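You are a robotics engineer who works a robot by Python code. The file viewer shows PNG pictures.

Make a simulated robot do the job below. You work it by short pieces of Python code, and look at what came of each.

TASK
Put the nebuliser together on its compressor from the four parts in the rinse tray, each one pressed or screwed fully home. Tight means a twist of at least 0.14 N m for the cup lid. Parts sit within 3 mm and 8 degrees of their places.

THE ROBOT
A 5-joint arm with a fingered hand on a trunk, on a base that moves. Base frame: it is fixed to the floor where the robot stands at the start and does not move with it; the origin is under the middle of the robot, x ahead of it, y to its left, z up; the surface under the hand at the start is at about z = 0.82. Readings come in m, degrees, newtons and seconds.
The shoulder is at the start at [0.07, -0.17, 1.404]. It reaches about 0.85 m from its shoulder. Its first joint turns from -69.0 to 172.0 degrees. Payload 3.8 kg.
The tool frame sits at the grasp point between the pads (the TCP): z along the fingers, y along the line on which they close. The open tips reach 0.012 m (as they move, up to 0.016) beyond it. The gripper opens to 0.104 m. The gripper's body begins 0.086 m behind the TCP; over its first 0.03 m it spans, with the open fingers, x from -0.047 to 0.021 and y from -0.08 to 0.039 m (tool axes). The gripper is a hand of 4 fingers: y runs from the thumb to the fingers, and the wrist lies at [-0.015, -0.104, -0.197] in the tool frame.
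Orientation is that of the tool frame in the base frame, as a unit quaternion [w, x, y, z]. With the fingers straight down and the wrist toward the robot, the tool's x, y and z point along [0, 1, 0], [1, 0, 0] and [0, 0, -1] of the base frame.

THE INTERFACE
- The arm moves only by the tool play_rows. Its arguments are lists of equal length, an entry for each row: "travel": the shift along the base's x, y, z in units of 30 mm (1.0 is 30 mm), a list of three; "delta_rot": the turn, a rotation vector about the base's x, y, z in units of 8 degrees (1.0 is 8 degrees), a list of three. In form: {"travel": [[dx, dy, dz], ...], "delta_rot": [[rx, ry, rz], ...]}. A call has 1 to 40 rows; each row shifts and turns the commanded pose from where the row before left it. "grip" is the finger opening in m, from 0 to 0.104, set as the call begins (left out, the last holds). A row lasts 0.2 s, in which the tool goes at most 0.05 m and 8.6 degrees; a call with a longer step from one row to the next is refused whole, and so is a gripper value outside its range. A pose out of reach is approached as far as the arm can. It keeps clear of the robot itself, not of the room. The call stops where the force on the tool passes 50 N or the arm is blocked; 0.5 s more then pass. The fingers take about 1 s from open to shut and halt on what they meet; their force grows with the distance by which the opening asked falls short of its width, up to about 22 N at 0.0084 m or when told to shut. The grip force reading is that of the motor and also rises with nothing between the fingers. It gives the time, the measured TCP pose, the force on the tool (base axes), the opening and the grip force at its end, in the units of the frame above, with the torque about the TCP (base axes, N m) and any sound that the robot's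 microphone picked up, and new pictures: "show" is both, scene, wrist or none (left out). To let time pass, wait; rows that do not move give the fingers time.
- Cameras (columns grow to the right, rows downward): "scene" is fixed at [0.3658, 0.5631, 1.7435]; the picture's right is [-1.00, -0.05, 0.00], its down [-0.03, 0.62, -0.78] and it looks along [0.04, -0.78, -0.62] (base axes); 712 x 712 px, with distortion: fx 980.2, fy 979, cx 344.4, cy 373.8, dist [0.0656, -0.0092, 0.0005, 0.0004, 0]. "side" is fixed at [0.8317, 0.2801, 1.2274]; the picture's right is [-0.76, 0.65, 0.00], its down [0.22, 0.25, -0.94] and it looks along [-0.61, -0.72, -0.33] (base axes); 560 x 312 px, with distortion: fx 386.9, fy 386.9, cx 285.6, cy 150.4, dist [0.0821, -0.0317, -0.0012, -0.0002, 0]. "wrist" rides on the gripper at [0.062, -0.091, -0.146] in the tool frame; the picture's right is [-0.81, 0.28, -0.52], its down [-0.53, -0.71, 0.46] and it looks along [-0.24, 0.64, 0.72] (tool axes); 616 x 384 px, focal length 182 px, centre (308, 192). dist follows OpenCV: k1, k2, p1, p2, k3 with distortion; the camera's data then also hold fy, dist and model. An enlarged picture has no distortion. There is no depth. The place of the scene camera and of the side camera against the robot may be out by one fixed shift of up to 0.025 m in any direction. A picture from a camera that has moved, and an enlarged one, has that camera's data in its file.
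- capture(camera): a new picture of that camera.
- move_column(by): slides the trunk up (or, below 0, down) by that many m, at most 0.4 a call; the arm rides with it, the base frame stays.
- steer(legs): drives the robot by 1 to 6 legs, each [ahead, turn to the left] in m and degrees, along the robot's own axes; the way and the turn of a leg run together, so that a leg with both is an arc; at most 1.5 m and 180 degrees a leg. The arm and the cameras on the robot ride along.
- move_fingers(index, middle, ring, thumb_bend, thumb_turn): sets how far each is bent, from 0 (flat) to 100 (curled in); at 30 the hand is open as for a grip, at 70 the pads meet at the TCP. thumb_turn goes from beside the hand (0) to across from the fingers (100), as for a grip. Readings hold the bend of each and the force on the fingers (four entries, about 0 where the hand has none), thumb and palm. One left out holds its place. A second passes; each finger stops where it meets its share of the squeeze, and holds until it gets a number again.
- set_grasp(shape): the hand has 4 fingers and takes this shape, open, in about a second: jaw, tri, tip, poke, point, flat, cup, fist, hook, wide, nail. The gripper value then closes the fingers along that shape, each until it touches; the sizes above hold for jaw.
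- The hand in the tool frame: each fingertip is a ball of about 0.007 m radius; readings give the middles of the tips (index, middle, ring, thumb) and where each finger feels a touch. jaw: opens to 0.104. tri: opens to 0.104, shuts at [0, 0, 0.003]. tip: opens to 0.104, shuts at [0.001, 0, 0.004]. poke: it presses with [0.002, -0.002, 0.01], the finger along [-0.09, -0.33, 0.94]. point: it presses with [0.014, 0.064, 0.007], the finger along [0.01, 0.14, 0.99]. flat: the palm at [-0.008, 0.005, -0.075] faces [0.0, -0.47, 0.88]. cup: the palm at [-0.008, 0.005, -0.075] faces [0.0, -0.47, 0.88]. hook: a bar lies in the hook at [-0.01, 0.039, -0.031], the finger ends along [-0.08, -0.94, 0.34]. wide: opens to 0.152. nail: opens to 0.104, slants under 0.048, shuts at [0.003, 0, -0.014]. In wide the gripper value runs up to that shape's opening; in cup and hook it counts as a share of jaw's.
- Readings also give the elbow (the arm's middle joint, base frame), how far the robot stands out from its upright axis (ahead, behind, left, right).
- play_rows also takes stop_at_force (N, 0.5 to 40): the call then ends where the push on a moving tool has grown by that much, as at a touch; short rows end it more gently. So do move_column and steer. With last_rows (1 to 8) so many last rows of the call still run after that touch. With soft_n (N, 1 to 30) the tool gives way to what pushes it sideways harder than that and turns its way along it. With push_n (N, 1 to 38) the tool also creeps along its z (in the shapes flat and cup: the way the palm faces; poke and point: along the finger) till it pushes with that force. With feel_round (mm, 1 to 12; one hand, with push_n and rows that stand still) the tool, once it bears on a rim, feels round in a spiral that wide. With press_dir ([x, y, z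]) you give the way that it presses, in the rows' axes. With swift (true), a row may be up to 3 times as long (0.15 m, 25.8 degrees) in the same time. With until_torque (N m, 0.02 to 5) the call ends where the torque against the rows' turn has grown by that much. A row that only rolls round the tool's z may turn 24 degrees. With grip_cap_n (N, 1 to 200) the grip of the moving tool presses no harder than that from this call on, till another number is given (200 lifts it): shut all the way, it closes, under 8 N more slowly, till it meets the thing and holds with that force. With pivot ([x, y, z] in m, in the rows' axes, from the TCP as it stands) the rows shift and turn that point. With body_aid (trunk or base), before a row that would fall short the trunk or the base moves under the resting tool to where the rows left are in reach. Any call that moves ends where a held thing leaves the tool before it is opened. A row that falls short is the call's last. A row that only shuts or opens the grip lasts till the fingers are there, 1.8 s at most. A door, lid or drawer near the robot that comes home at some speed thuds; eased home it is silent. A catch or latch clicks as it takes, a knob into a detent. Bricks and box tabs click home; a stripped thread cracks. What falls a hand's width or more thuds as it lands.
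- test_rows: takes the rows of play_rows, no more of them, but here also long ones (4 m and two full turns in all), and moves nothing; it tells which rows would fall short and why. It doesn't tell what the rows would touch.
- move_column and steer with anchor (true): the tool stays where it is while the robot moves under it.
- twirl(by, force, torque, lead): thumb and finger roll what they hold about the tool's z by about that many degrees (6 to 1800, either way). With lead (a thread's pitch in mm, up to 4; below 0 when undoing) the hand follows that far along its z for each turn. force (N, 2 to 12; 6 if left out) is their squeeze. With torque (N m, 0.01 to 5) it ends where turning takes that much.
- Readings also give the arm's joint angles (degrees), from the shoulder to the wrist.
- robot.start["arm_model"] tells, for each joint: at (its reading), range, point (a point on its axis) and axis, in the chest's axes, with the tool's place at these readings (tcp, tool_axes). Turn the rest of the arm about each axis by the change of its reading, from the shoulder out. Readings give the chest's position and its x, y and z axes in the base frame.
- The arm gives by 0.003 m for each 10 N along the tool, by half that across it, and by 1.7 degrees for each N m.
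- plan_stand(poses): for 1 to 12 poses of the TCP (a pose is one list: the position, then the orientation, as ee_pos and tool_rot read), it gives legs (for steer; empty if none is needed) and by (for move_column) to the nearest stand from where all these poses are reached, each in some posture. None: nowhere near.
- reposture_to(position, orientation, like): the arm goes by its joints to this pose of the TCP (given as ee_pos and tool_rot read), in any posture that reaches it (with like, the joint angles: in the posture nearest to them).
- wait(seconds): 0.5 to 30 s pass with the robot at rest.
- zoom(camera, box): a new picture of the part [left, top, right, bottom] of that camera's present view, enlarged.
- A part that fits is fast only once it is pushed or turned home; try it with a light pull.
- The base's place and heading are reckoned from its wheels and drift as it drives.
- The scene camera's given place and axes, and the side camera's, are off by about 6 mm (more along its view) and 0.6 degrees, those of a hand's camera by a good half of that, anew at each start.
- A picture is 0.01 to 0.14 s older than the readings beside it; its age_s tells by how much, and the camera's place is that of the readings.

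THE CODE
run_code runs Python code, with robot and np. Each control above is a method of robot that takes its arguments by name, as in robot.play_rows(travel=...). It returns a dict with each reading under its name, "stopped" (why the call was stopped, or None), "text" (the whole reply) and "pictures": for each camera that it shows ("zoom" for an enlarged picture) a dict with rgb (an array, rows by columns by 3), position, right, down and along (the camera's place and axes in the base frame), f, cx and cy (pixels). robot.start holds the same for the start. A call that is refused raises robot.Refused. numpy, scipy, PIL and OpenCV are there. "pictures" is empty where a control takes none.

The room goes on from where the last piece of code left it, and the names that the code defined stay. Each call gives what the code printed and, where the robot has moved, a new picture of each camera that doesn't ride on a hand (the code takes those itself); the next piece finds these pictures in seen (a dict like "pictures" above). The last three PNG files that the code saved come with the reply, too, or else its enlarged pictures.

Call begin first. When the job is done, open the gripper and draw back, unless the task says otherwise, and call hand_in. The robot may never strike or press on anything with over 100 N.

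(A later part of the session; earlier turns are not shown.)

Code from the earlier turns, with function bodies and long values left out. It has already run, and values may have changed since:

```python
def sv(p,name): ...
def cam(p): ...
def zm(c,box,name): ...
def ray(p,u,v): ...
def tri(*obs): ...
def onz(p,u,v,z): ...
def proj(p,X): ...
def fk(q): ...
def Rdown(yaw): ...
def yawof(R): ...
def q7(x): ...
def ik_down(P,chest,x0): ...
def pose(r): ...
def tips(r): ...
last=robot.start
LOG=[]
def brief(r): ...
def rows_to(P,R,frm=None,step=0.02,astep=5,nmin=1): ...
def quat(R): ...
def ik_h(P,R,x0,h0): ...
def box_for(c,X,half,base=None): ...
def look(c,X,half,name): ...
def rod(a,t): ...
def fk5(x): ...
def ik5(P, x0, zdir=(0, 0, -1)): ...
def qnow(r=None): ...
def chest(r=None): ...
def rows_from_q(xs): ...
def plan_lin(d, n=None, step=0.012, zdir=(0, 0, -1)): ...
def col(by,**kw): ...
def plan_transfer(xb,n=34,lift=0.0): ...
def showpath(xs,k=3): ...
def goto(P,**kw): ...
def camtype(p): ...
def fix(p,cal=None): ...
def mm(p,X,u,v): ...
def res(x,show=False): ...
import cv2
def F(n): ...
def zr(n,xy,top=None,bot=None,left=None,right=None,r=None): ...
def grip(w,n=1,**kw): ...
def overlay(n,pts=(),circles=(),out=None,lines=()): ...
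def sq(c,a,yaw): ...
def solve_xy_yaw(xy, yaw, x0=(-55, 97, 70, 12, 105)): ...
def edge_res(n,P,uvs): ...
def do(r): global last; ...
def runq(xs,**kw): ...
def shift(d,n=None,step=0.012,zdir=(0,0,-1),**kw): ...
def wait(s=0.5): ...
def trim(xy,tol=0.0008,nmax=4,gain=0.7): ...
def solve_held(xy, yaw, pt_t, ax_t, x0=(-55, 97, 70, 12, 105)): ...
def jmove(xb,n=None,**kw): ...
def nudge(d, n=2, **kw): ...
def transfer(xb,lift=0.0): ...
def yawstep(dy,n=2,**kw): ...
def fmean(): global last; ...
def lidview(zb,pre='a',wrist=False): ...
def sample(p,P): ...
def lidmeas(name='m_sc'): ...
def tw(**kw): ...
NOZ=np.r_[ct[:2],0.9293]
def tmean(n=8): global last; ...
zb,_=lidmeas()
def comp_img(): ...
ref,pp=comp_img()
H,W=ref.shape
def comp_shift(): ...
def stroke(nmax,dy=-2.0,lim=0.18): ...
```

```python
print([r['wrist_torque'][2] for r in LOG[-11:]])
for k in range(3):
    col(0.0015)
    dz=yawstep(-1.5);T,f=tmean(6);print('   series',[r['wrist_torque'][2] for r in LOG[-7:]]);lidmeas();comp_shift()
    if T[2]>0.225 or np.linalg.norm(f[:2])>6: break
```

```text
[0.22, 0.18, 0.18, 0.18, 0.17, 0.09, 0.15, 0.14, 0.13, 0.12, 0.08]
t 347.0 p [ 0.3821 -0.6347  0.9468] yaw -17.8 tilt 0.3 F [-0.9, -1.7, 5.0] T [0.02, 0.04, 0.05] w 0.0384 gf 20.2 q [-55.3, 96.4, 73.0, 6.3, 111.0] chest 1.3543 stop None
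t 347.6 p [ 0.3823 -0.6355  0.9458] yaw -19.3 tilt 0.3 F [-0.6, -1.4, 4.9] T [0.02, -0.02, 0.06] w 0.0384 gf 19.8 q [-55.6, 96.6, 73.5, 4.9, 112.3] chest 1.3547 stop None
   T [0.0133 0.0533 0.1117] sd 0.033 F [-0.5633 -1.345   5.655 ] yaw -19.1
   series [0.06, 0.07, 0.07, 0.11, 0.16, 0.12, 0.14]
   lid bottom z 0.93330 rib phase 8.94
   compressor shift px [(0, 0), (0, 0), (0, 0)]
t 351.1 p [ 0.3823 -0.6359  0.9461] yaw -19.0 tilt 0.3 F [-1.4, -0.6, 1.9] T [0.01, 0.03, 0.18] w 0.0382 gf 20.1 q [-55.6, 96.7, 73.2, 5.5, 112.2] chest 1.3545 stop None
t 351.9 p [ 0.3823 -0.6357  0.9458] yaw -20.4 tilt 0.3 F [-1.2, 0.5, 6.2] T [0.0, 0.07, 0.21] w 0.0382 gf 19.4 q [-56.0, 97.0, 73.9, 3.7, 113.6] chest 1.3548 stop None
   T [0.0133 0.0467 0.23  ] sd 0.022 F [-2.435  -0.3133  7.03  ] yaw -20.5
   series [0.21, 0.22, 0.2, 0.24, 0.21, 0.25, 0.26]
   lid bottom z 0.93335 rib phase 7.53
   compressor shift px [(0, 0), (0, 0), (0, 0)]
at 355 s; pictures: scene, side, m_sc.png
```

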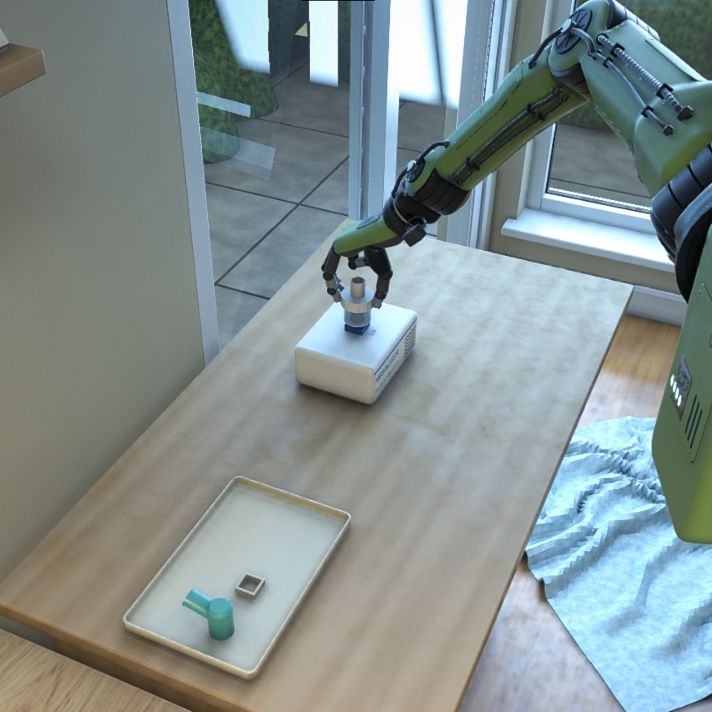

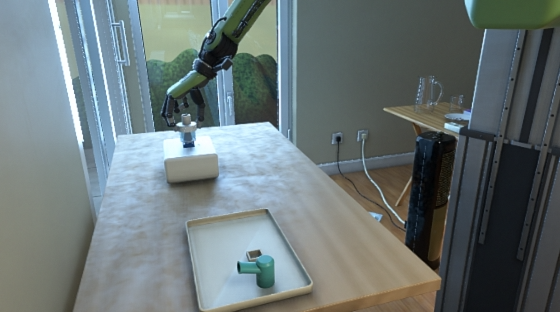

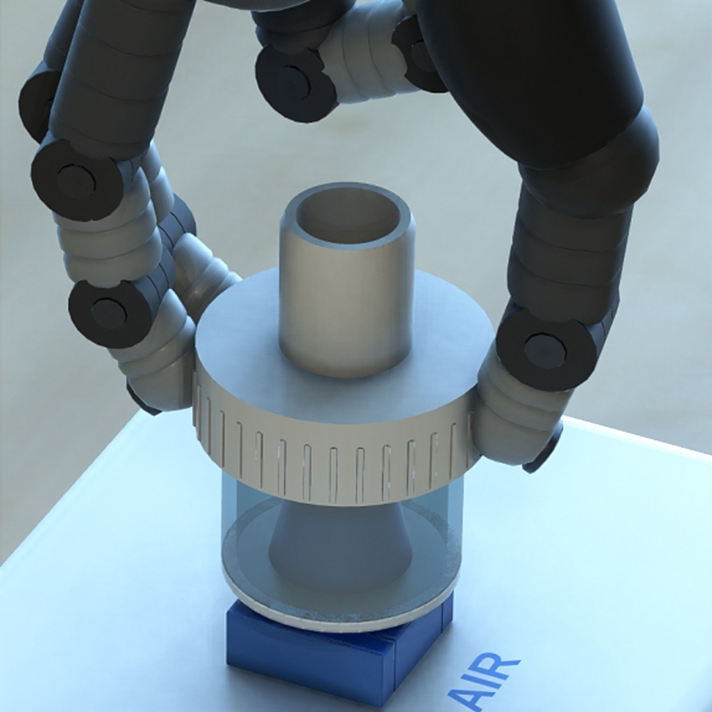

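```python
col(0.002)
grip(0.056,n=3);grip(0.072)
col(0.07)
zb,_=lidmeas();comp_shift();lidview(zb,'l2')
col(1.47-chest()[2])
MT=np.array([0.5159,-0.1319,0.8654])
xb,e,R=ik5(np.r_[MT[:2],1.04]-chest(),[10,-2,105,-75,-3]);print(xb)
xs=plan_transfer(xb);showpath(xs,6)
print(transfer(xb))
col(0.95-pose(last)[0][2])
look('wrist',MT,52,'a_w');overlay('a_w',[],[(MT,0.011),(MT-[0,0,0.004],0.0145)])
look('scene',MT+[0.012,0,-0.015],50,'a_sc');overlay('a_sc',[],[(MT,0.011),(MT-[0,0,0.042],0.0145)])
look('side',MT+[0.012,0,-0.015],45,'a_si');overlay('a_si',[],[(MT,0.011),(MT-[0,0,0.042],0.0145)])
```

```text
t 355.5 p [ 0.382  -0.6358  0.9463] yaw -20.5 tilt 0.5 F [-1.7, -1.5, 1.6] T [-0.02, 0.01, 0.24] w 0.0382 gf 19.8 q [-56.0, 96.9, 74.1, 3.3, 113.4] chest 1.3569 stop None
t 357.1 p [ 0.3822 -0.6353  0.9455] yaw -20.8 tilt 0.5 F [0.7, -0.8, 0.3] T [0.01, 0.01, 0.02] w 0.0559 gf 0.0 q [-56.1, 96.8, 74.4, 2.9, 113.8] chest 1.3569 stop None
    >> mean force: [-0.27, -0.45, 1.03]
   tips [[0.0087, 0.035, 0.0034], [-0.0089, 0.0353, 0.0041], [-0.0248, -0.0072, -0.0547], [0.0002, -0.0355, 0.0028]] ff [0.0, 0.0, 0.0, 0.0, 0.0, 0.0] bend [49.0, 48.0, 95.0, 48.0, 100.0]
t 357.9 p [ 0.3823 -0.6353  0.9455] yaw -20.8 tilt 0.5 F [0.0, -0.5, 0.0] T [0.01, -0.01, -0.03] w 0.0712 gf 0.1 q [-56.1, 96.8, 74.4, 2.9, 113.7] chest 1.3569 stop None
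    >> mean force: [-0.25, -0.05, 0.02]
   tips [[0.0093, 0.0429, 0.0044], [-0.0091, 0.043, 0.0042], [-0.0248, -0.0072, -0.0547], [0.0, -0.044, 0.0027]] ff [0.0, 0.1, 0.0, 0.0, 0.0, 0.0] bend [43.0, 42.0, 95.0, 43.0, 99.0]
t 359.3 p [ 0.3819 -0.6356  1.0157] yaw -20.9 tilt 0.3 F [0.3, 0.0, -0.3] T [-0.02, 0.01, 0.01] w 0.0713 gf 0.0 q [-56.1, 96.9, 74.4, 2.8, 113.8] chest 1.4282 stop None
   lid bottom z 0.93335 rib phase 7.61
   compressor shift px [(0, 0), (0, 0), (0, 0)]
t 360.5 p [ 0.3831 -0.6363  1.057 ] yaw -20.8 tilt 0.5 F [0.2, -0.7, 0.6] T [0.03, -0.02, -0.03] w 0.0713 gf 0.0 q [-56.0, 96.8, 74.4, 2.9, 113.7] chest 1.4693 stop None
[  7.7128  -3.1928 108.783  -79.6335  -5.2284]
[-56.  97.  74.   3. 114.] [ 0.3836 -0.6362  1.0581] yaw -21 tilt 0 elb [ 0.12 -0.51  1.47]
[-42.  84.  91. -21.  98.] [ 0.4071 -0.5883  1.0558] yaw -24 tilt 12 elb [ 0.07 -0.51  1.42]
[-28.  65. 104. -43.  76.] [ 0.4247 -0.5231  1.0524] yaw -28 tilt 18 elb [ 0.03 -0.48  1.33]
[-13.  43. 112. -63.  50.] [ 0.4494 -0.4248  1.0484] yaw -27 tilt 15 elb [ 0.04 -0.4   1.22]
[ -2.  22. 115. -75.  25.] [ 0.4794 -0.3063  1.0446] yaw -18 tilt 8 elb [ 0.09 -0.3   1.15]
[  5.   5. 112. -79.   4.] [ 0.5052 -0.1922  1.0414] yaw -4 tilt 2 elb [ 0.13 -0.2   1.14]
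max 20.820088244996928 2.67064247279638
t 368.5 p [ 0.5138 -0.1311  1.0411] yaw 4.5 tilt 0.1 F [0.3, 0.0, -0.3] T [0.01, -0.04, -0.02] w 0.0713 gf 0.0 q [7.6, -3.1, 108.8, -79.5, -5.1] chest 1.4708 stop None
True
t 370.1 p [ 0.5147 -0.1309  0.9491] yaw 4.5 tilt 0.1 F [-0.5, 0.5, 0.2] T [0.0, 0.0, -0.02] w 0.0713 gf 0.1 q [7.8, -3.2, 108.8, -79.8, -5.1] chest 1.3781 stop None
at 370 s; pictures: scene, side, a_w.png, a_sc.png, a_si.png
```

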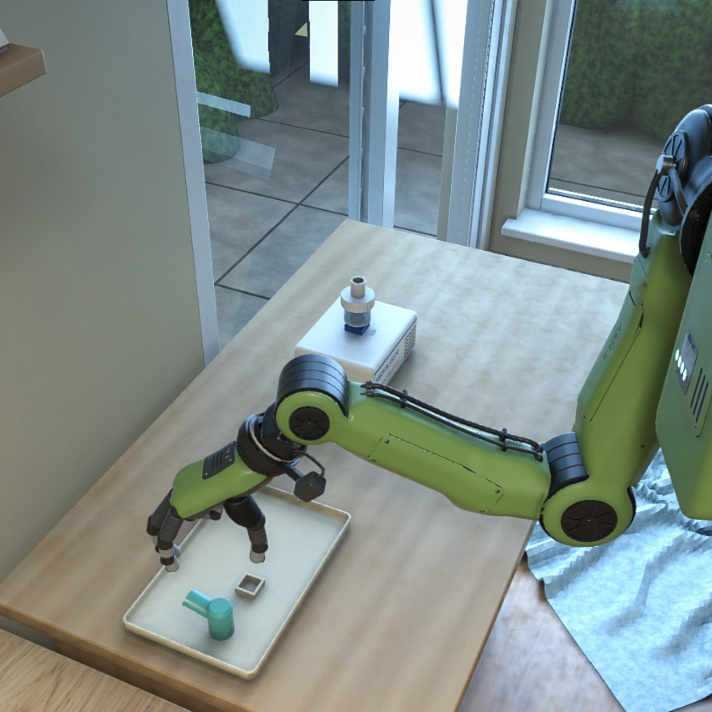

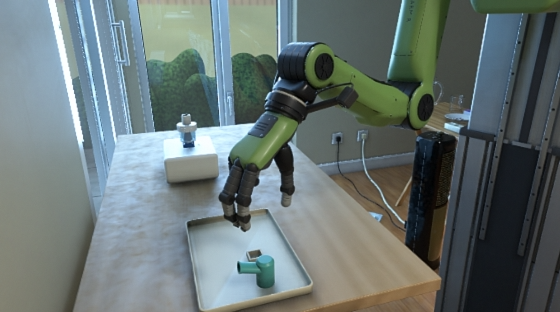

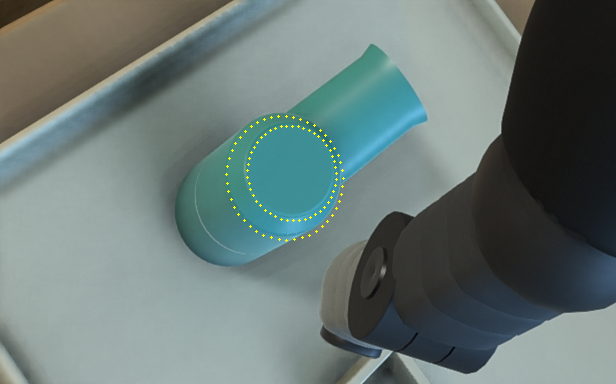

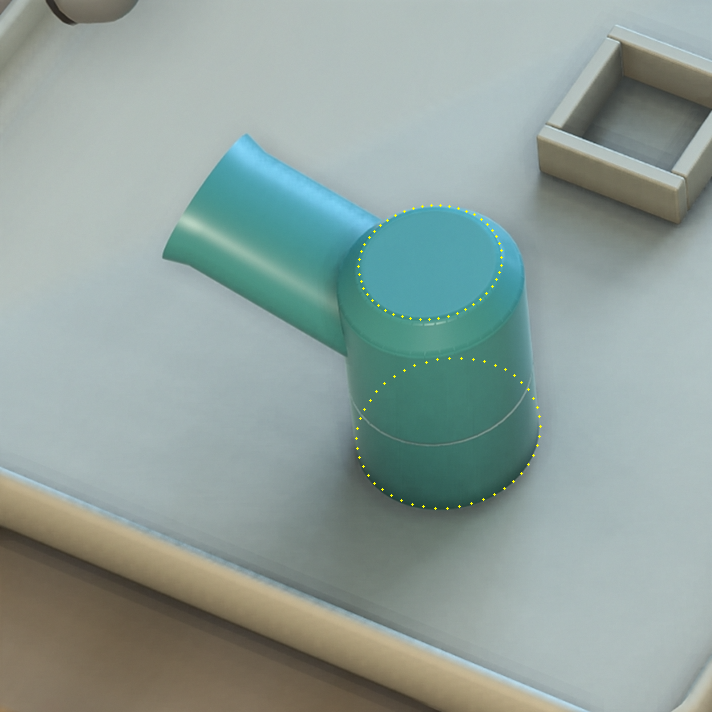

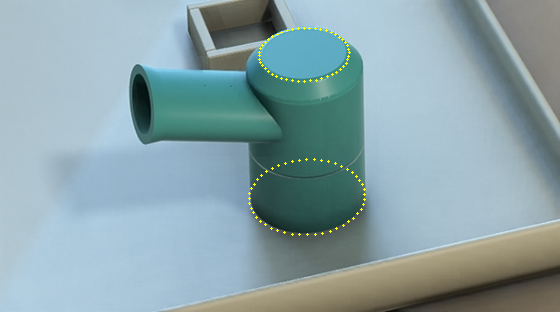

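```python
se,e=tri((F('a_sc'),203,196),(F('a_si'),141,104),(F('a_w'),401,82));print(se,e)
d=se-MT;print('spout yaw',np.degrees(np.arctan2(d[1],d[0])),'len',np.linalg.norm(d[:2]))
A=[onz(F('a_w'),u,v,se[2]) for u,v in [(373,44),(427,119)]];print(A,np.linalg.norm(A[0]-A[1]))
A=[onz(F('a_w'),u,v,se[2]-0.003) for u,v in [(335,78),(385,153)]];print(A,np.linalg.norm(A[0]-A[1]))
for uv in [(137,64),(146,144)]:
    o,dd=ray(F('a_si'),*uv);t=(se[:2]-o[:2])@dd[:2]/(dd[:2]@dd[:2]);print(o+dd*t)
do(robot.set_grasp(shape='poke'));wait(1.0);print(last['fingertips'])
```

```text
[ 0.5541 -0.1468  0.8607] [0.2, 0.2, 0.3]
spout yaw -21.32064787898634 len 0.04105527094130483
[array([ 0.5589, -0.1356,  0.8607]), array([ 0.5496, -0.1579,  0.8607])] 0.02423010795114284
[array([ 0.5462, -0.1316,  0.8577]), array([ 0.5365, -0.1525,  0.8577])] 0.02299618587604836
[ 0.5544 -0.147   0.872 ]
[ 0.5534 -0.1463  0.8491]
t 371.7 p [ 0.5145 -0.1302  0.9492] yaw 4.5 tilt 0.1 F [-0.2, 0.4, -0.2] T [-0.03, 0.01, -0.01] w 0.0001 gf 0.0 q [7.7, -3.2, 108.8, -79.7, -5.1] chest 1.3781 stop None
t 372.7 p [ 0.5146 -0.1302  0.9491] yaw 4.5 tilt 0.1 F [-0.2, -0.2, -0.1] T [-0.01, -0.01, 0.02] w 0.0001 gf 0.0 q [7.8, -3.2, 108.7, -79.7, -5.1] chest 1.3781 stop None
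    >> mean force: [0.07, -0.3, 0.24]
[[0.0023, -0.0002, 0.0025], [-0.0087, -0.0036, -0.047], [-0.0251, -0.007, -0.0551], [0.0058, -0.0033, -0.0415]]
at 373 s; pictures: scene, side
```

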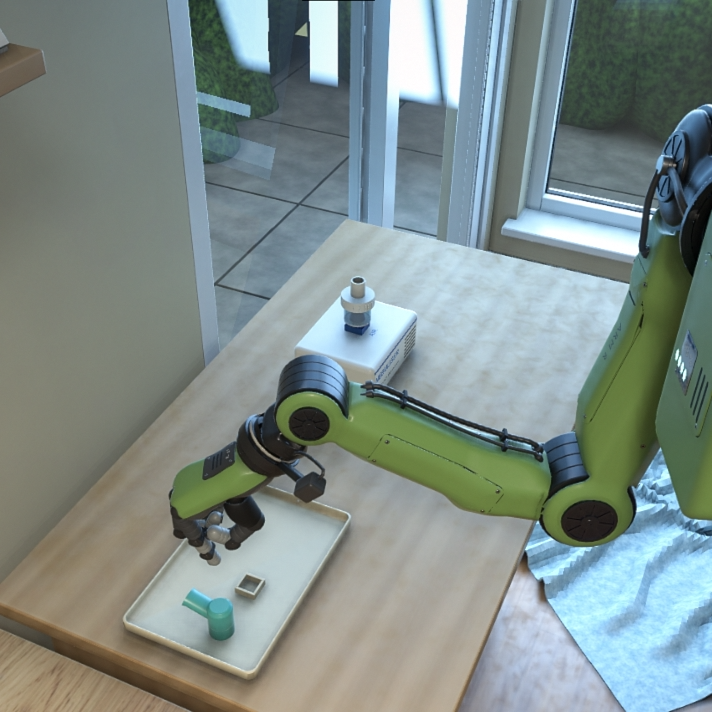

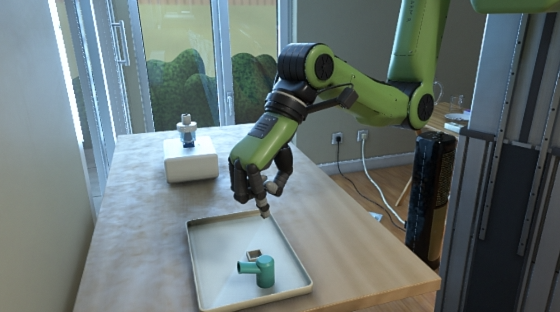

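```python
def tip_goto(P,**kw):
    return shift(np.array(P)-tips(last)[0],**kw)
def arc(c,rad,a1,z,stepdeg=2.5,**kw):
    t0=tips(last)[0];d=t0[:2]-c[:2];a0=np.degrees(np.arctan2(d[1],d[0]));r0=np.linalg.norm(d)
    n=int(np.ceil(abs(a1-a0)/stepdeg));x=qnow();p0=fk5(x)[0];xs=[x];zd=fk5(x)[1][:,2]
    for k in range(1,n+1):
        a=np.radians(a0+(a1-a0)*k/n);rr=r0+(rad-r0)*min(1,3*k/n)
        P=np.r_[c[:2]+rr*np.array([np.cos(a),np.sin(a)]),t0[2]+(z-t0[2])*min(1,3*k/n)]
        x,e,R=ik5(p0+P-t0,x,zd);xs.append(x)
    return runq(np.array(xs),**kw)
def mview(c):
    look('wrist',c,60,'a_w');look('scene',c+[0.008,-0.008,-0.012],55,'a_sc');look('side',c+[0.008,-0.008,-0.012],48,'a_si')
tip_goto([0.5548,-0.1205,0.895],step=0.01)
tip_goto([0.5548,-0.1205,0.858],step=0.005,stop_at_force=3)
print(tips(last)[0])
arc(MT,0.0365,-26,0.858,stop_at_force=3)
print(tips(last)[0])
mview(MT)
```

```text
t 374.5 p [ 0.5561 -0.1242  0.8975] yaw 5.1 tilt 0.2 F [-0.1, -0.6, -0.5] T [0.0, 0.0, -0.01] w 0.0001 gf 0.1 q [12.4, -3.5, 91.9, -67.7, -5.4] chest 1.3781 stop None
t 376.5 p [ 0.5527 -0.1209  0.8609] yaw 5.7 tilt 0.4 F [0.1, 0.7, 0.0] T [-0.03, -0.01, -0.01] w 0.0001 gf 0.1 q [11.6, -3.5, 85.6, -60.5, -6.2] chest 1.3781 stop None
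[ 0.5523 -0.1186  0.8584]
t 380.6 p [ 0.5505 -0.151   0.8598] yaw 1.0 tilt 0.3 F [0.1, -0.2, 0.3] T [0.01, -0.04, 0.01] w 0.0001 gf 0.1 q [10.6, -0.5, 86.9, -60.6, -1.2] chest 1.3781 stop None
[ 0.5503 -0.1487  0.8573]
at 381 s; pictures: scene, side, a_w.png, a_sc.png, a_si.png
```

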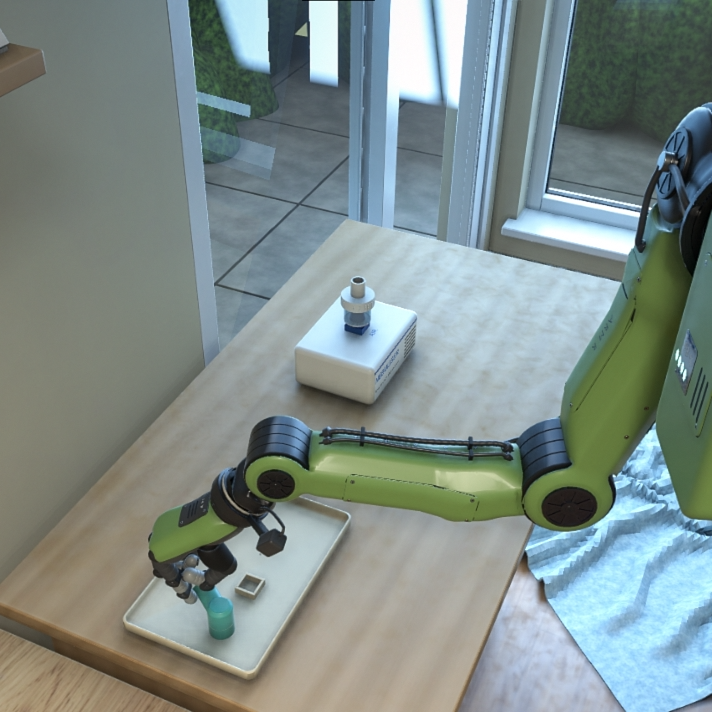

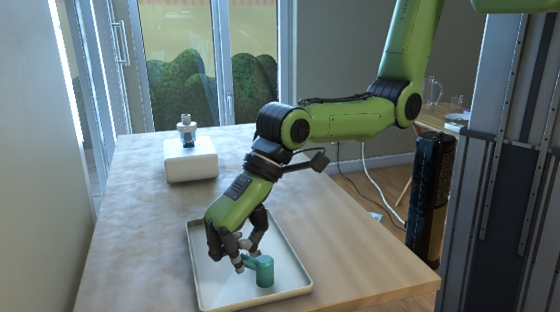

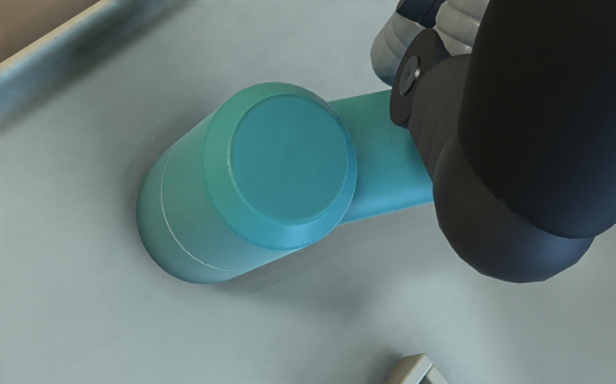

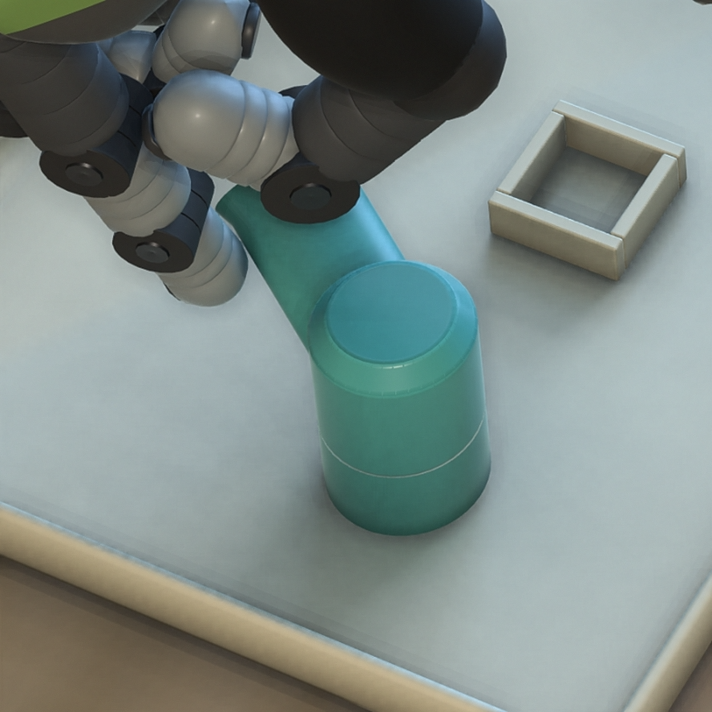

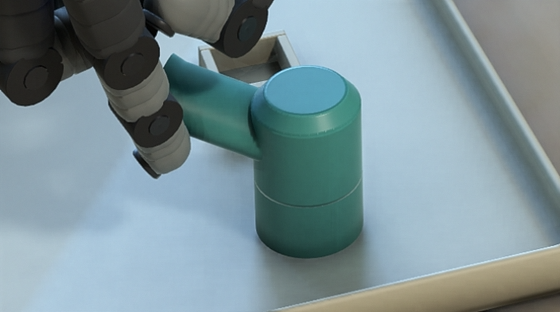

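```python
MT,e=tri((F('a_sc'),390,312),(F('a_si'),305,90));print(MT,e)
arc(MT,0.0365,-66,0.858,stop_at_force=3)
print(tips(last)[0])
shift([0.005,0,0.0],n=2)
shift([0,0,0.06],step=0.01)
mview(MT)
```

```text
[ 0.5162 -0.1325  0.8657] [0.2, 0.2]
t 384.3 p [ 0.5312 -0.1681  0.8614] yaw -1.6 tilt 0.4 F [-0.5, -0.5, 0.2] T [0.0, 0.01, -0.01] w 0.0001 gf 0.1 q [7.4, 1.4, 91.3, -61.8, 1.8] chest 1.3781 stop None
[ 0.5311 -0.1658  0.8589]
t 385.2 p [ 0.5374 -0.1676  0.8602] yaw -2.1 tilt 0.3 F [-0.1, -0.3, 0.9] T [-0.02, 0.01, 0.0] w 0.0001 gf 0.1 q [8.0, 1.5, 90.4, -61.1, 2.5] chest 1.3781 stop None
t 386.9 p [ 0.5364 -0.167   0.9205] yaw -2.6 tilt 0.3 F [-0.3, -1.0, -0.1] T [-0.01, 0.01, -0.02] w 0.0001 gf 0.1 q [9.5, 1.6, 100.8, -73.3, 2.9] chest 1.3781 stop None
at 387 s; pictures: scene, side, a_w.png, a_sc.png, a_si.png
```

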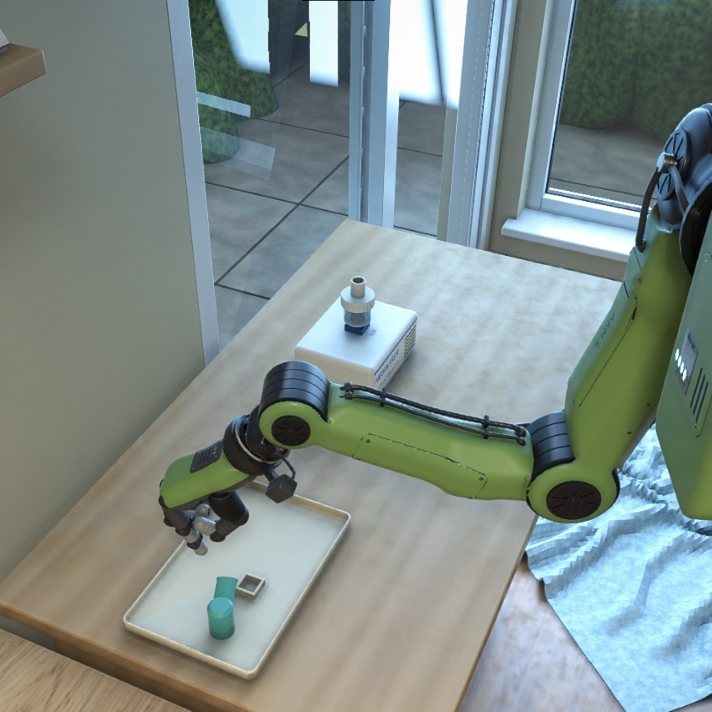

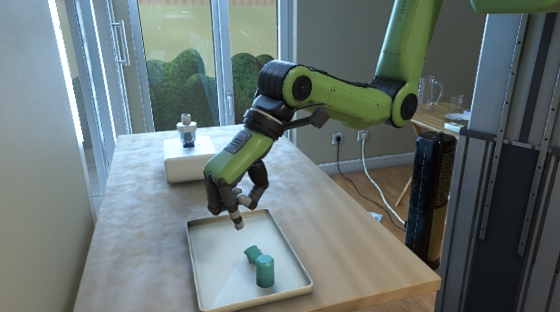

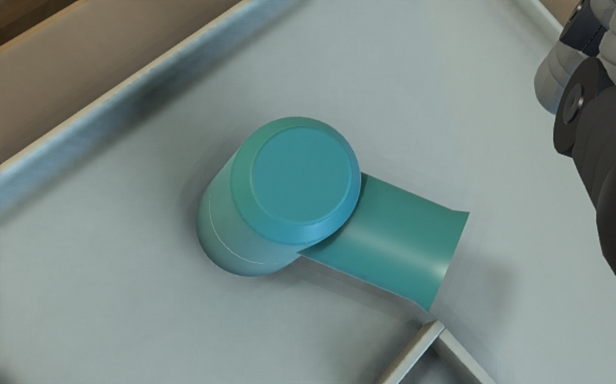

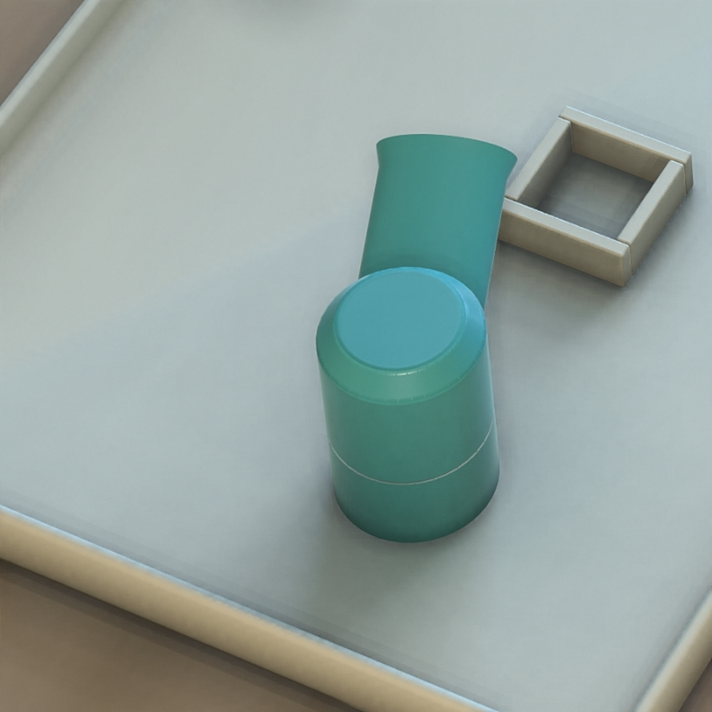

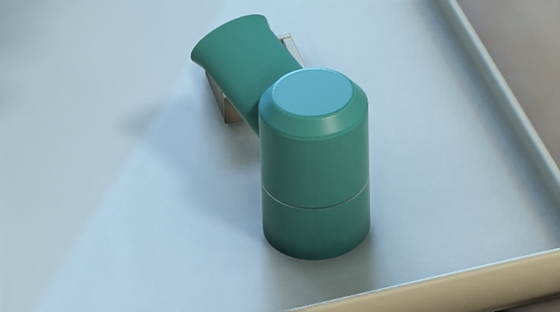

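```python
MT,e=tri((F('a_sc'),398,318),(F('a_si'),311,92));print(MT,e)
se=onz(F('a_sc'),447,151,0.8607);d=se-MT;print('spout yaw',np.degrees(np.arctan2(d[1],d[0])))
do(robot.set_grasp(shape='tri'));grip(0.048,grip_cap_n=200)
goto([MT[0],MT[1],0.885],step=0.008)
trim(MT,tol=0.0012,nmax=2,gain=0.6)
col(0.855-pose(last)[0][2],stop_at_force=3)
for c_,n,h in (('wrist','a_w',52),('scene','a_sc',50),('side','a_si',45)):
    look(c_,MT-[0,0,0.012],h,n);overlay(n,list(tips(last))+[pose(last)[0]],[(MT,0.011)])
```

```text
[ 0.516  -0.1327  0.8657] [0.2, 0.2]
spout yaw -93.48043930799716
t 387.8 p [ 0.5364 -0.1671  0.9203] yaw -2.6 tilt 0.3 F [0.5, -0.6, 0.9] T [-0.02, 0.02, 0.0] w 0.0965 gf 0.0 q [9.5, 1.6, 100.7, -73.3, 2.9] chest 1.3781 stop None
t 389.5 p [ 0.5364 -0.167   0.9203] yaw -2.6 tilt 0.3 F [-0.2, 0.3, -0.1] T [0.0, 0.01, 0.0] w 0.0476 gf 0.0 q [9.5, 1.6, 100.7, -73.3, 2.9] chest 1.3781 stop None
    >> mean force: [0.09, -0.08, 0.01]
   tips [[0.0085, 0.0318, 0.0038], [-0.0086, 0.0311, 0.0034], [-0.0249, -0.0068, -0.0558], [0.0008, -0.0307, 0.0031]] ff [0.1, 0.0, 0.1, 0.0, 0.0, 0.0] bend [52.0, 52.0, 95.0, 51.0, 100.0]
t 391.5 p [ 0.5179 -0.134   0.8859] yaw 3.5 tilt 0.2 F [1.0, 0.4, -0.6] T [-0.03, 0.0, -0.02] w 0.0472 gf 0.2 q [5.4, -2.6, 98.5, -67.1, -4.1] chest 1.3781 stop None
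t 392.1 p [ 0.515  -0.1329  0.8842] yaw 4.1 tilt 0.3 F [0.0, -0.8, 0.1] T [-0.04, 0.0, 0.0] w 0.0472 gf 0.1 q [5.2, -2.7, 98.8, -67.2, -4.8] chest 1.3781 stop None
t 394.5 p [ 0.5145 -0.1334  0.8566] yaw 4.0 tilt 0.4 F [-0.1, 0.1, 0.3] T [0.0, 0.02, -0.02] w 0.0472 gf 0.1 q [5.1, -2.6, 98.5, -66.7, -4.8] chest 1.3514 stop None
at 395 s; pictures: scene, side, a_w.png, a_sc.png, a_si.png
```

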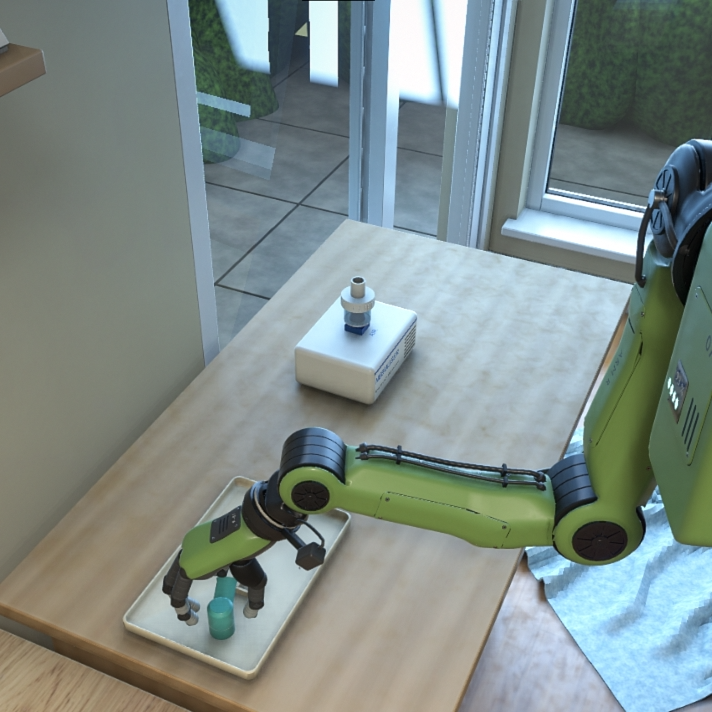

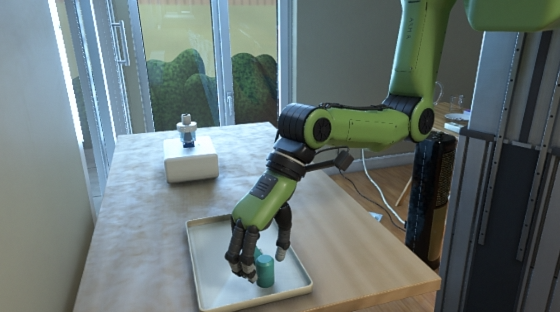

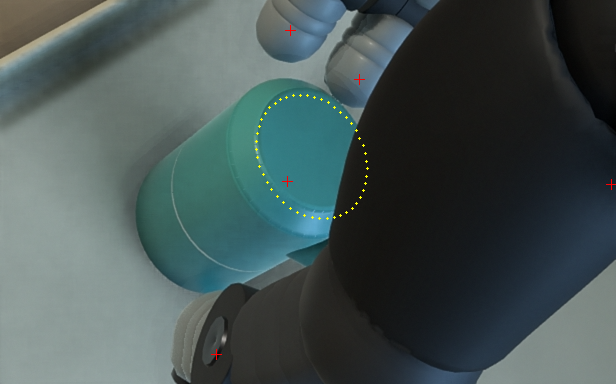

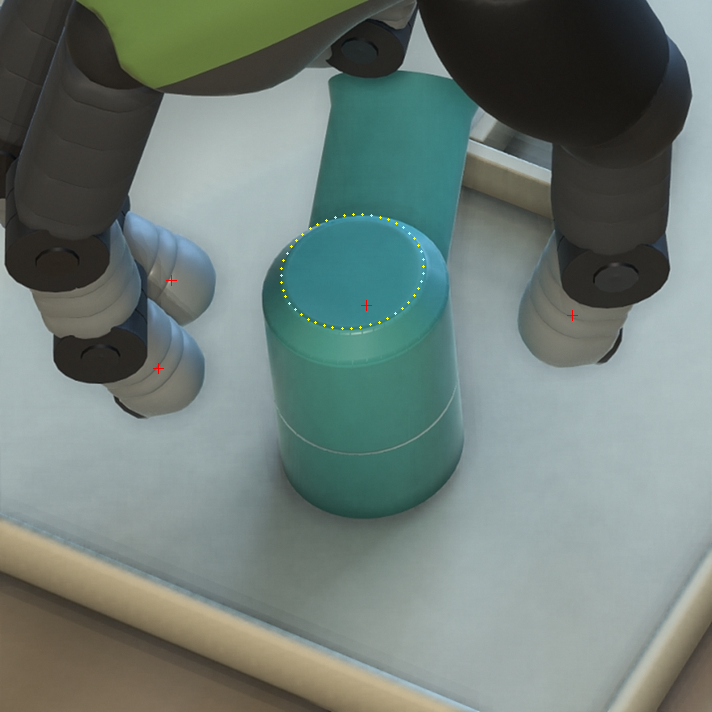

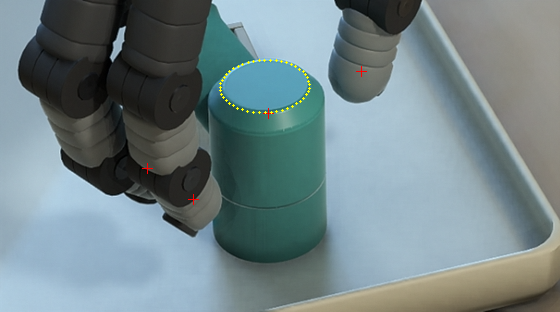

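```python
col(-0.0015)
grip(0.036);grip(0.0,n=4,grip_cap_n=5);grip(0.0,n=3,grip_cap_n=12);grip(0.0,n=3,grip_cap_n=18)
print([l for l in last['text'].split('\n') if l.startswith('touch')])
col(0.05)
p,R=pose(last);M2=MT+[0,0,0.05]
for c_,n,h in (('wrist','a_w',52),('scene','a_sc',50),('side','a_si',45)):
    look(c_,M2-[0,0,0.018],h,n);overlay(n,[],[(M2,0.011),(M2-[0,0,0.042],0.0145)])
```

```text
t 395.3 p [ 0.515 -0.133  0.855] yaw 4.1 tilt 0.3 F [-1.0, 0.7, 0.6] T [-0.01, 0.01, 0.04] w 0.0472 gf 0.1 q [5.1, -2.7, 98.8, -67.1, -4.8] chest 1.3478 stop None
t 396.4 p [ 0.515  -0.1334  0.8548] yaw 4.1 tilt 0.3 F [1.0, 0.9, -0.1] T [0.0, 0.01, -0.03] w 0.0372 gf 0.0 q [5.1, -2.6, 98.8, -67.1, -4.8] chest 1.3478 stop None
    >> mean force: [0.12, -0.11, 0.03]
   tips [[0.008, 0.0249, 0.0044], [-0.0093, 0.0246, 0.0047], [-0.0248, -0.0069, -0.055], [0.0004, -0.026, 0.0029]] ff [0.0, 0.1, 0.0, 0.1, 0.1, 0.0] bend [56.0, 56.0, 95.0, 56.0, 100.0]
t 398.0 p [ 0.5149 -0.1333  0.8547] yaw 4.1 tilt 0.3 F [0.3, -1.1, -0.2] T [0.01, 0.02, 0.0] w 0.0256 gf 3.1 q [5.1, -2.7, 98.8, -67.1, -4.8] chest 1.3478 stop None
    >> mean force: [0.25, 0.08, 0.06]
   tips [[0.0094, 0.019, 0.0029], [-0.0085, 0.0175, 0.0049], [-0.0256, -0.0061, -0.0612], [-0.0006, -0.0199, 0.0025]] ff [1.1, 2.1, 0.0, 0.1, 3.0, 0.0] bend [61.0, 62.0, 99.0, 60.0, 100.0]
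t 399.2 p [ 0.5151 -0.1333  0.8549] yaw 4.1 tilt 0.3 F [-0.3, 0.0, 0.1] T [0.01, 0.0, 0.0] w 0.0224 gf 9.3 q [5.1, -2.7, 98.8, -67.1, -4.8] chest 1.3478 stop None
    >> mean force: [0.01, 0.15, 0.1]
   tips [[0.0089, 0.0176, 0.0043], [-0.0086, 0.0176, 0.0034], [-0.0253, -0.0036, -0.0652], [0.0012, -0.0188, 0.0027]] ff [3.8, 3.8, 0.0, 0.0, 8.3, 0.0] bend [62.0, 62.0, 100.0, 61.0, 100.0]
t 399.9 p [ 0.515  -0.1333  0.8549] yaw 4.1 tilt 0.3 F [0.1, 0.0, -0.3] T [0.01, -0.01, 0.0] w 0.0209 gf 14.6 q [5.1, -2.7, 98.8, -67.1, -4.8] chest 1.3478 stop None
    >> mean force: [0.29, -0.02, 0.16]
   tips [[0.0089, 0.0176, 0.0043], [-0.009, 0.0168, 0.0041], [-0.0253, -0.0036, -0.0652], [0.0012, -0.0188, 0.0027]] ff [6.8, 6.9, 0.0, 0.0, 13.4, 0.0] bend [62.0, 63.0, 100.0, 61.0, 100.0]
['touch: [[0.0073, 0.013, 0.0034], [-0.0066, 0.0134, 0.0051], -, [0.0011, -0.014, 0.0034]]']
t 401.1 p [ 0.5149 -0.1332  0.905 ] yaw 4.1 tilt 0.3 F [0.1, 0.6, -0.5] T [0.0, 0.0, -0.01] w 0.0208 gf 15.1 q [5.1, -2.6, 98.8, -67.2, -4.8] chest 1.3969 stop None
at 401 s; pictures: scene, side, a_w.png, a_sc.png, a_si.png
```

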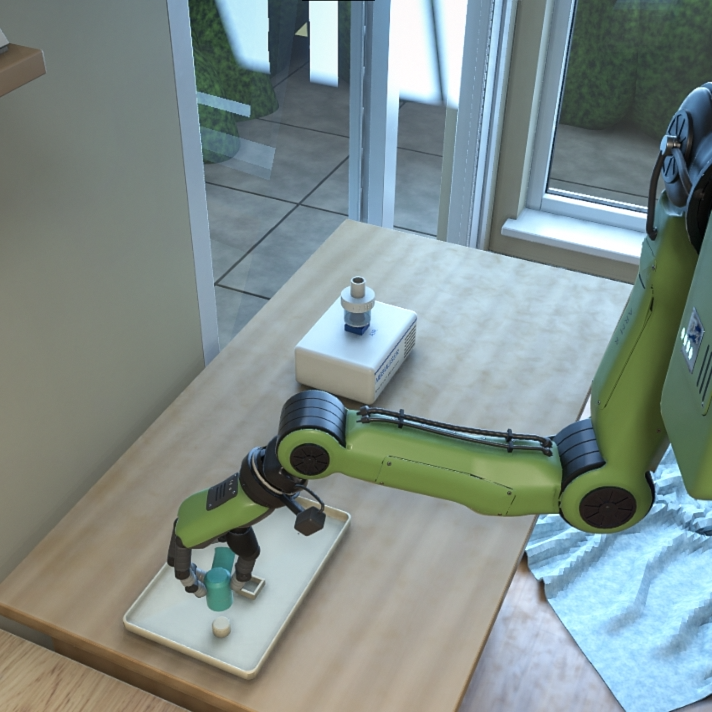

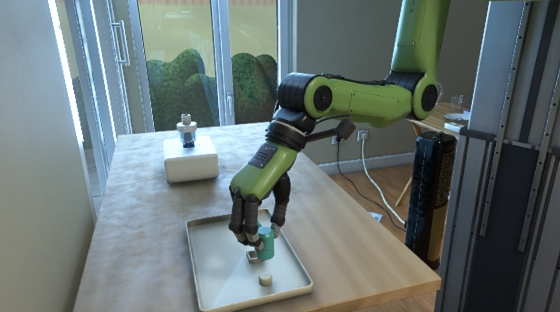

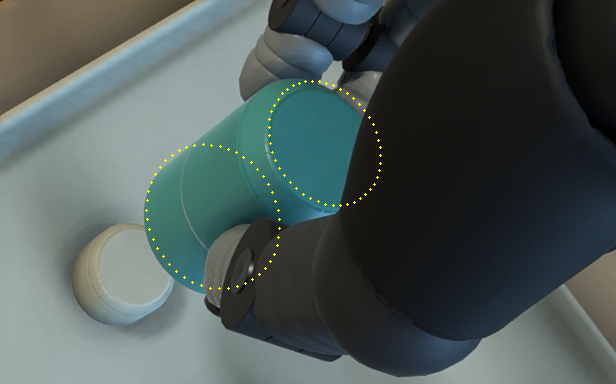

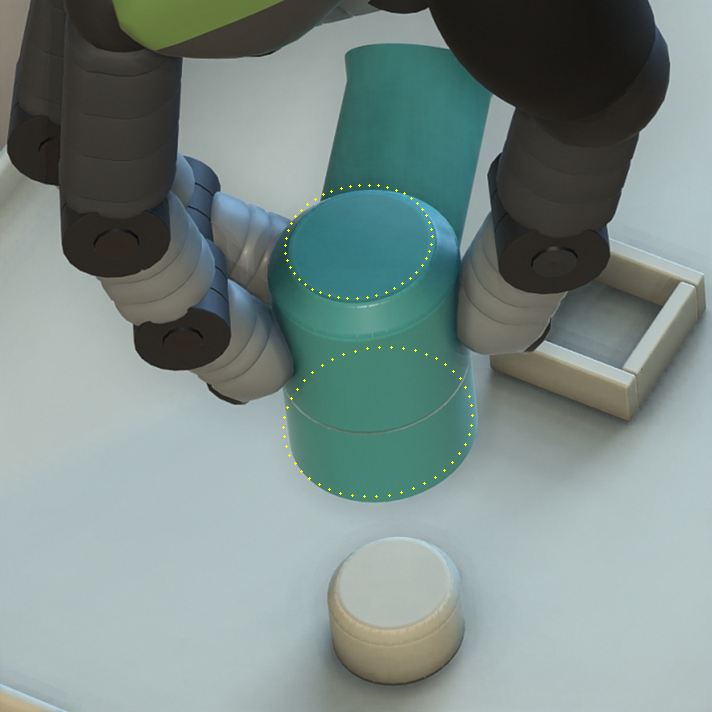

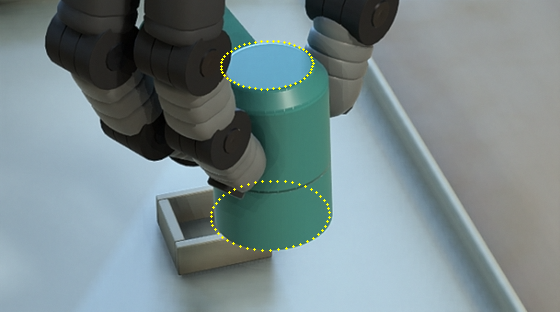

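```python
mt,e=tri((F('a_sc'),361,246),(F('a_si'),268,66));print(mt,e,R.T@(mt-p))
mou_t=R.T@(mt-p)+[0,0,0.042]
col(1.475-chest()[2])
shift([0,0,0.075])
xb,pb=solve_held(NOZ,-8,mou_t,np.array([0,0,1.]))
ok=transfer(xb);print(ok)
def mouview(zb,wrist=True):
    for c_,n,h in ((('wrist','a_w',52),) if wrist else ())+(('scene','a_sc',42),('side','a_si',38)):
        look(c_,NOZ+[0,0,0.05],h,n);overlay(n,[],[(np.r_[NOZ[:2],zb],0.0145),(np.r_[NOZ[:2],zb+0.042],0.011),(np.r_[NOZ[:2],0.9494],0.0245)])
if ok:
    col(1.011-pose(last)[0][2])
    p,R=pose(last);mb=p+R@mou_t;print('bottom',mb);mouview(mb[2])
```

```text
[ 0.5156 -0.1324  0.915 ] [0.2, 0.2] [ 0.0007  0.0008 -0.01  ]
t 402.6 p [ 0.5142 -0.1341  0.9817] yaw 4.1 tilt 0.3 F [1.0, 0.1, 0.9] T [0.02, 0.0, 0.01] w 0.0208 gf 14.2 q [5.1, -2.6, 98.8, -67.1, -4.8] chest 1.4747 stop None
t 404.4 p [ 0.5147 -0.1329  1.057 ] yaw 4.3 tilt 0.1 F [-0.8, 0.5, 0.0] T [-0.01, -0.02, 0.03] w 0.0208 gf 14.6 q [8.4, -3.0, 110.4, -81.8, -4.8] chest 1.4747 stop None
t 412.5 p [ 0.3813 -0.6358  1.078 ] yaw -7.9 tilt 0.3 F [0.5, 1.3, 0.3] T [0.0, -0.01, 0.01] w 0.0204 gf 18.2 q [-53.9, 96.1, 69.0, 16.2, 102.4] chest 1.4758 stop None
True
t 413.8 p [ 0.3811 -0.6354  1.0117] yaw -7.9 tilt 0.3 F [0.4, 0.2, 0.8] T [-0.02, -0.01, 0.02] w 0.0204 gf 17.4 q [-54.0, 96.0, 69.1, 16.1, 102.3] chest 1.4095 stop None
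bottom [ 0.3818 -0.6349  0.9797]
at 414 s; pictures: scene, side, a_w.png, a_sc.png, a_si.png
```

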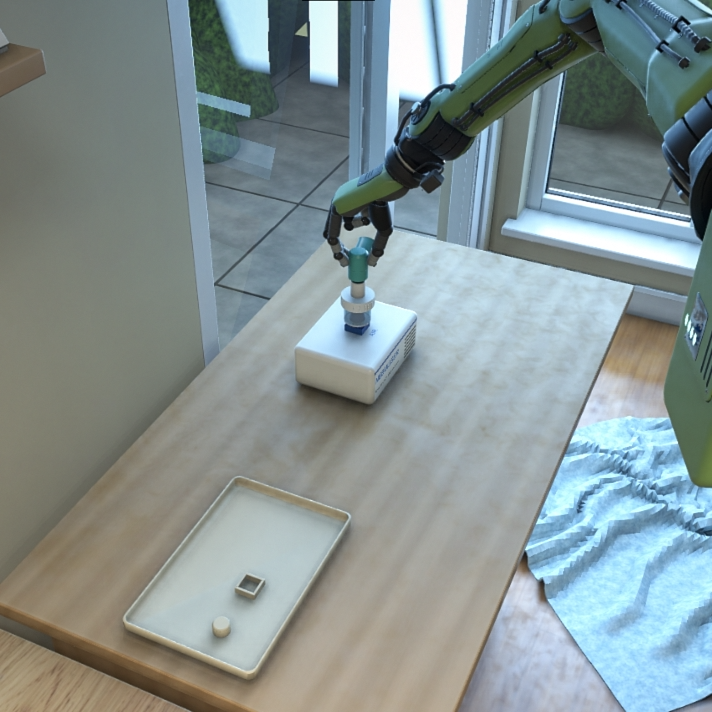

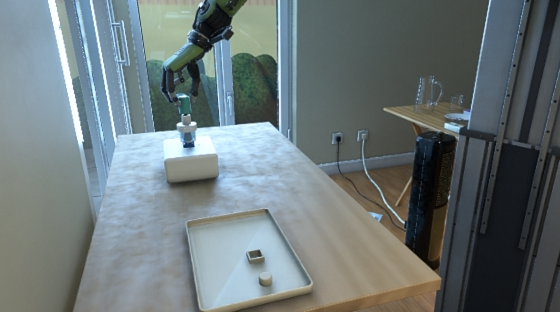

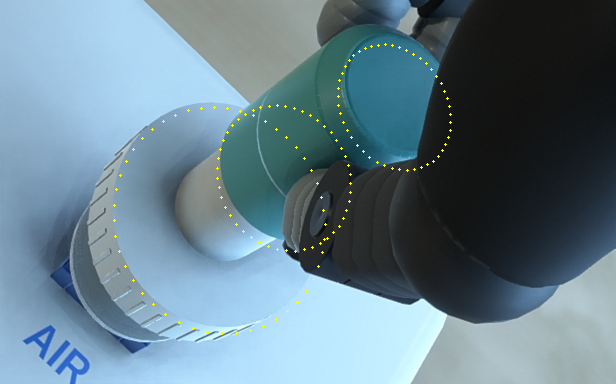

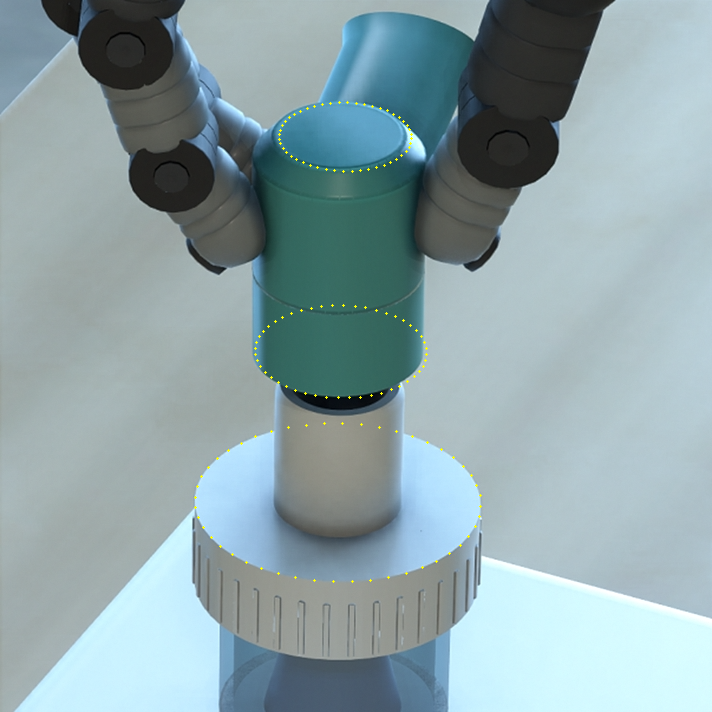

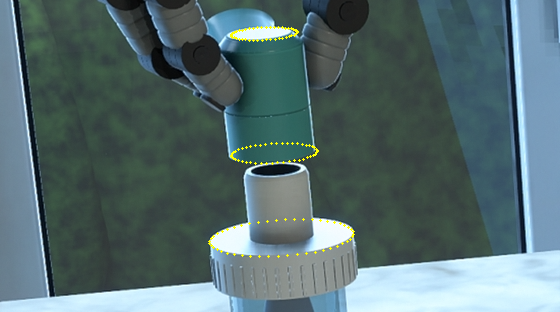

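```python
col(-0.032,stop_at_force=6);wait()
p,R=pose(last);mb=p+R@mou_t;print('bottom',mb);mouview(mb[2])
```

```text
t 415.8 p [ 0.3813 -0.6353  0.9934] yaw -7.9 tilt 0.4 F [-0.6, 0.7, -0.2] T [0.01, 0.04, -0.03] w 0.0201 gf 18.2 q [-54.1, 96.2, 69.0, 16.2, 102.5] chest 1.3921 stop the force on the tool changed by as much as was asked; the commanded pose is now the measured one
t 416.3 p [ 0.3813 -0.6353  0.9934] yaw -7.9 tilt 0.3 F [-1.8, 0.8, 0.5] T [0.01, 0.08, 0.0] w 0.0201 gf 18.1 q [-54.0, 96.1, 69.0, 16.2, 102.4] chest 1.392 stop None
    >> mean force: [-0.67, 1.24, 0.74]
bottom [ 0.382  -0.6348  0.9614]
at 416 s; pictures: scene, side, a_w.png, a_sc.png, a_si.png
```

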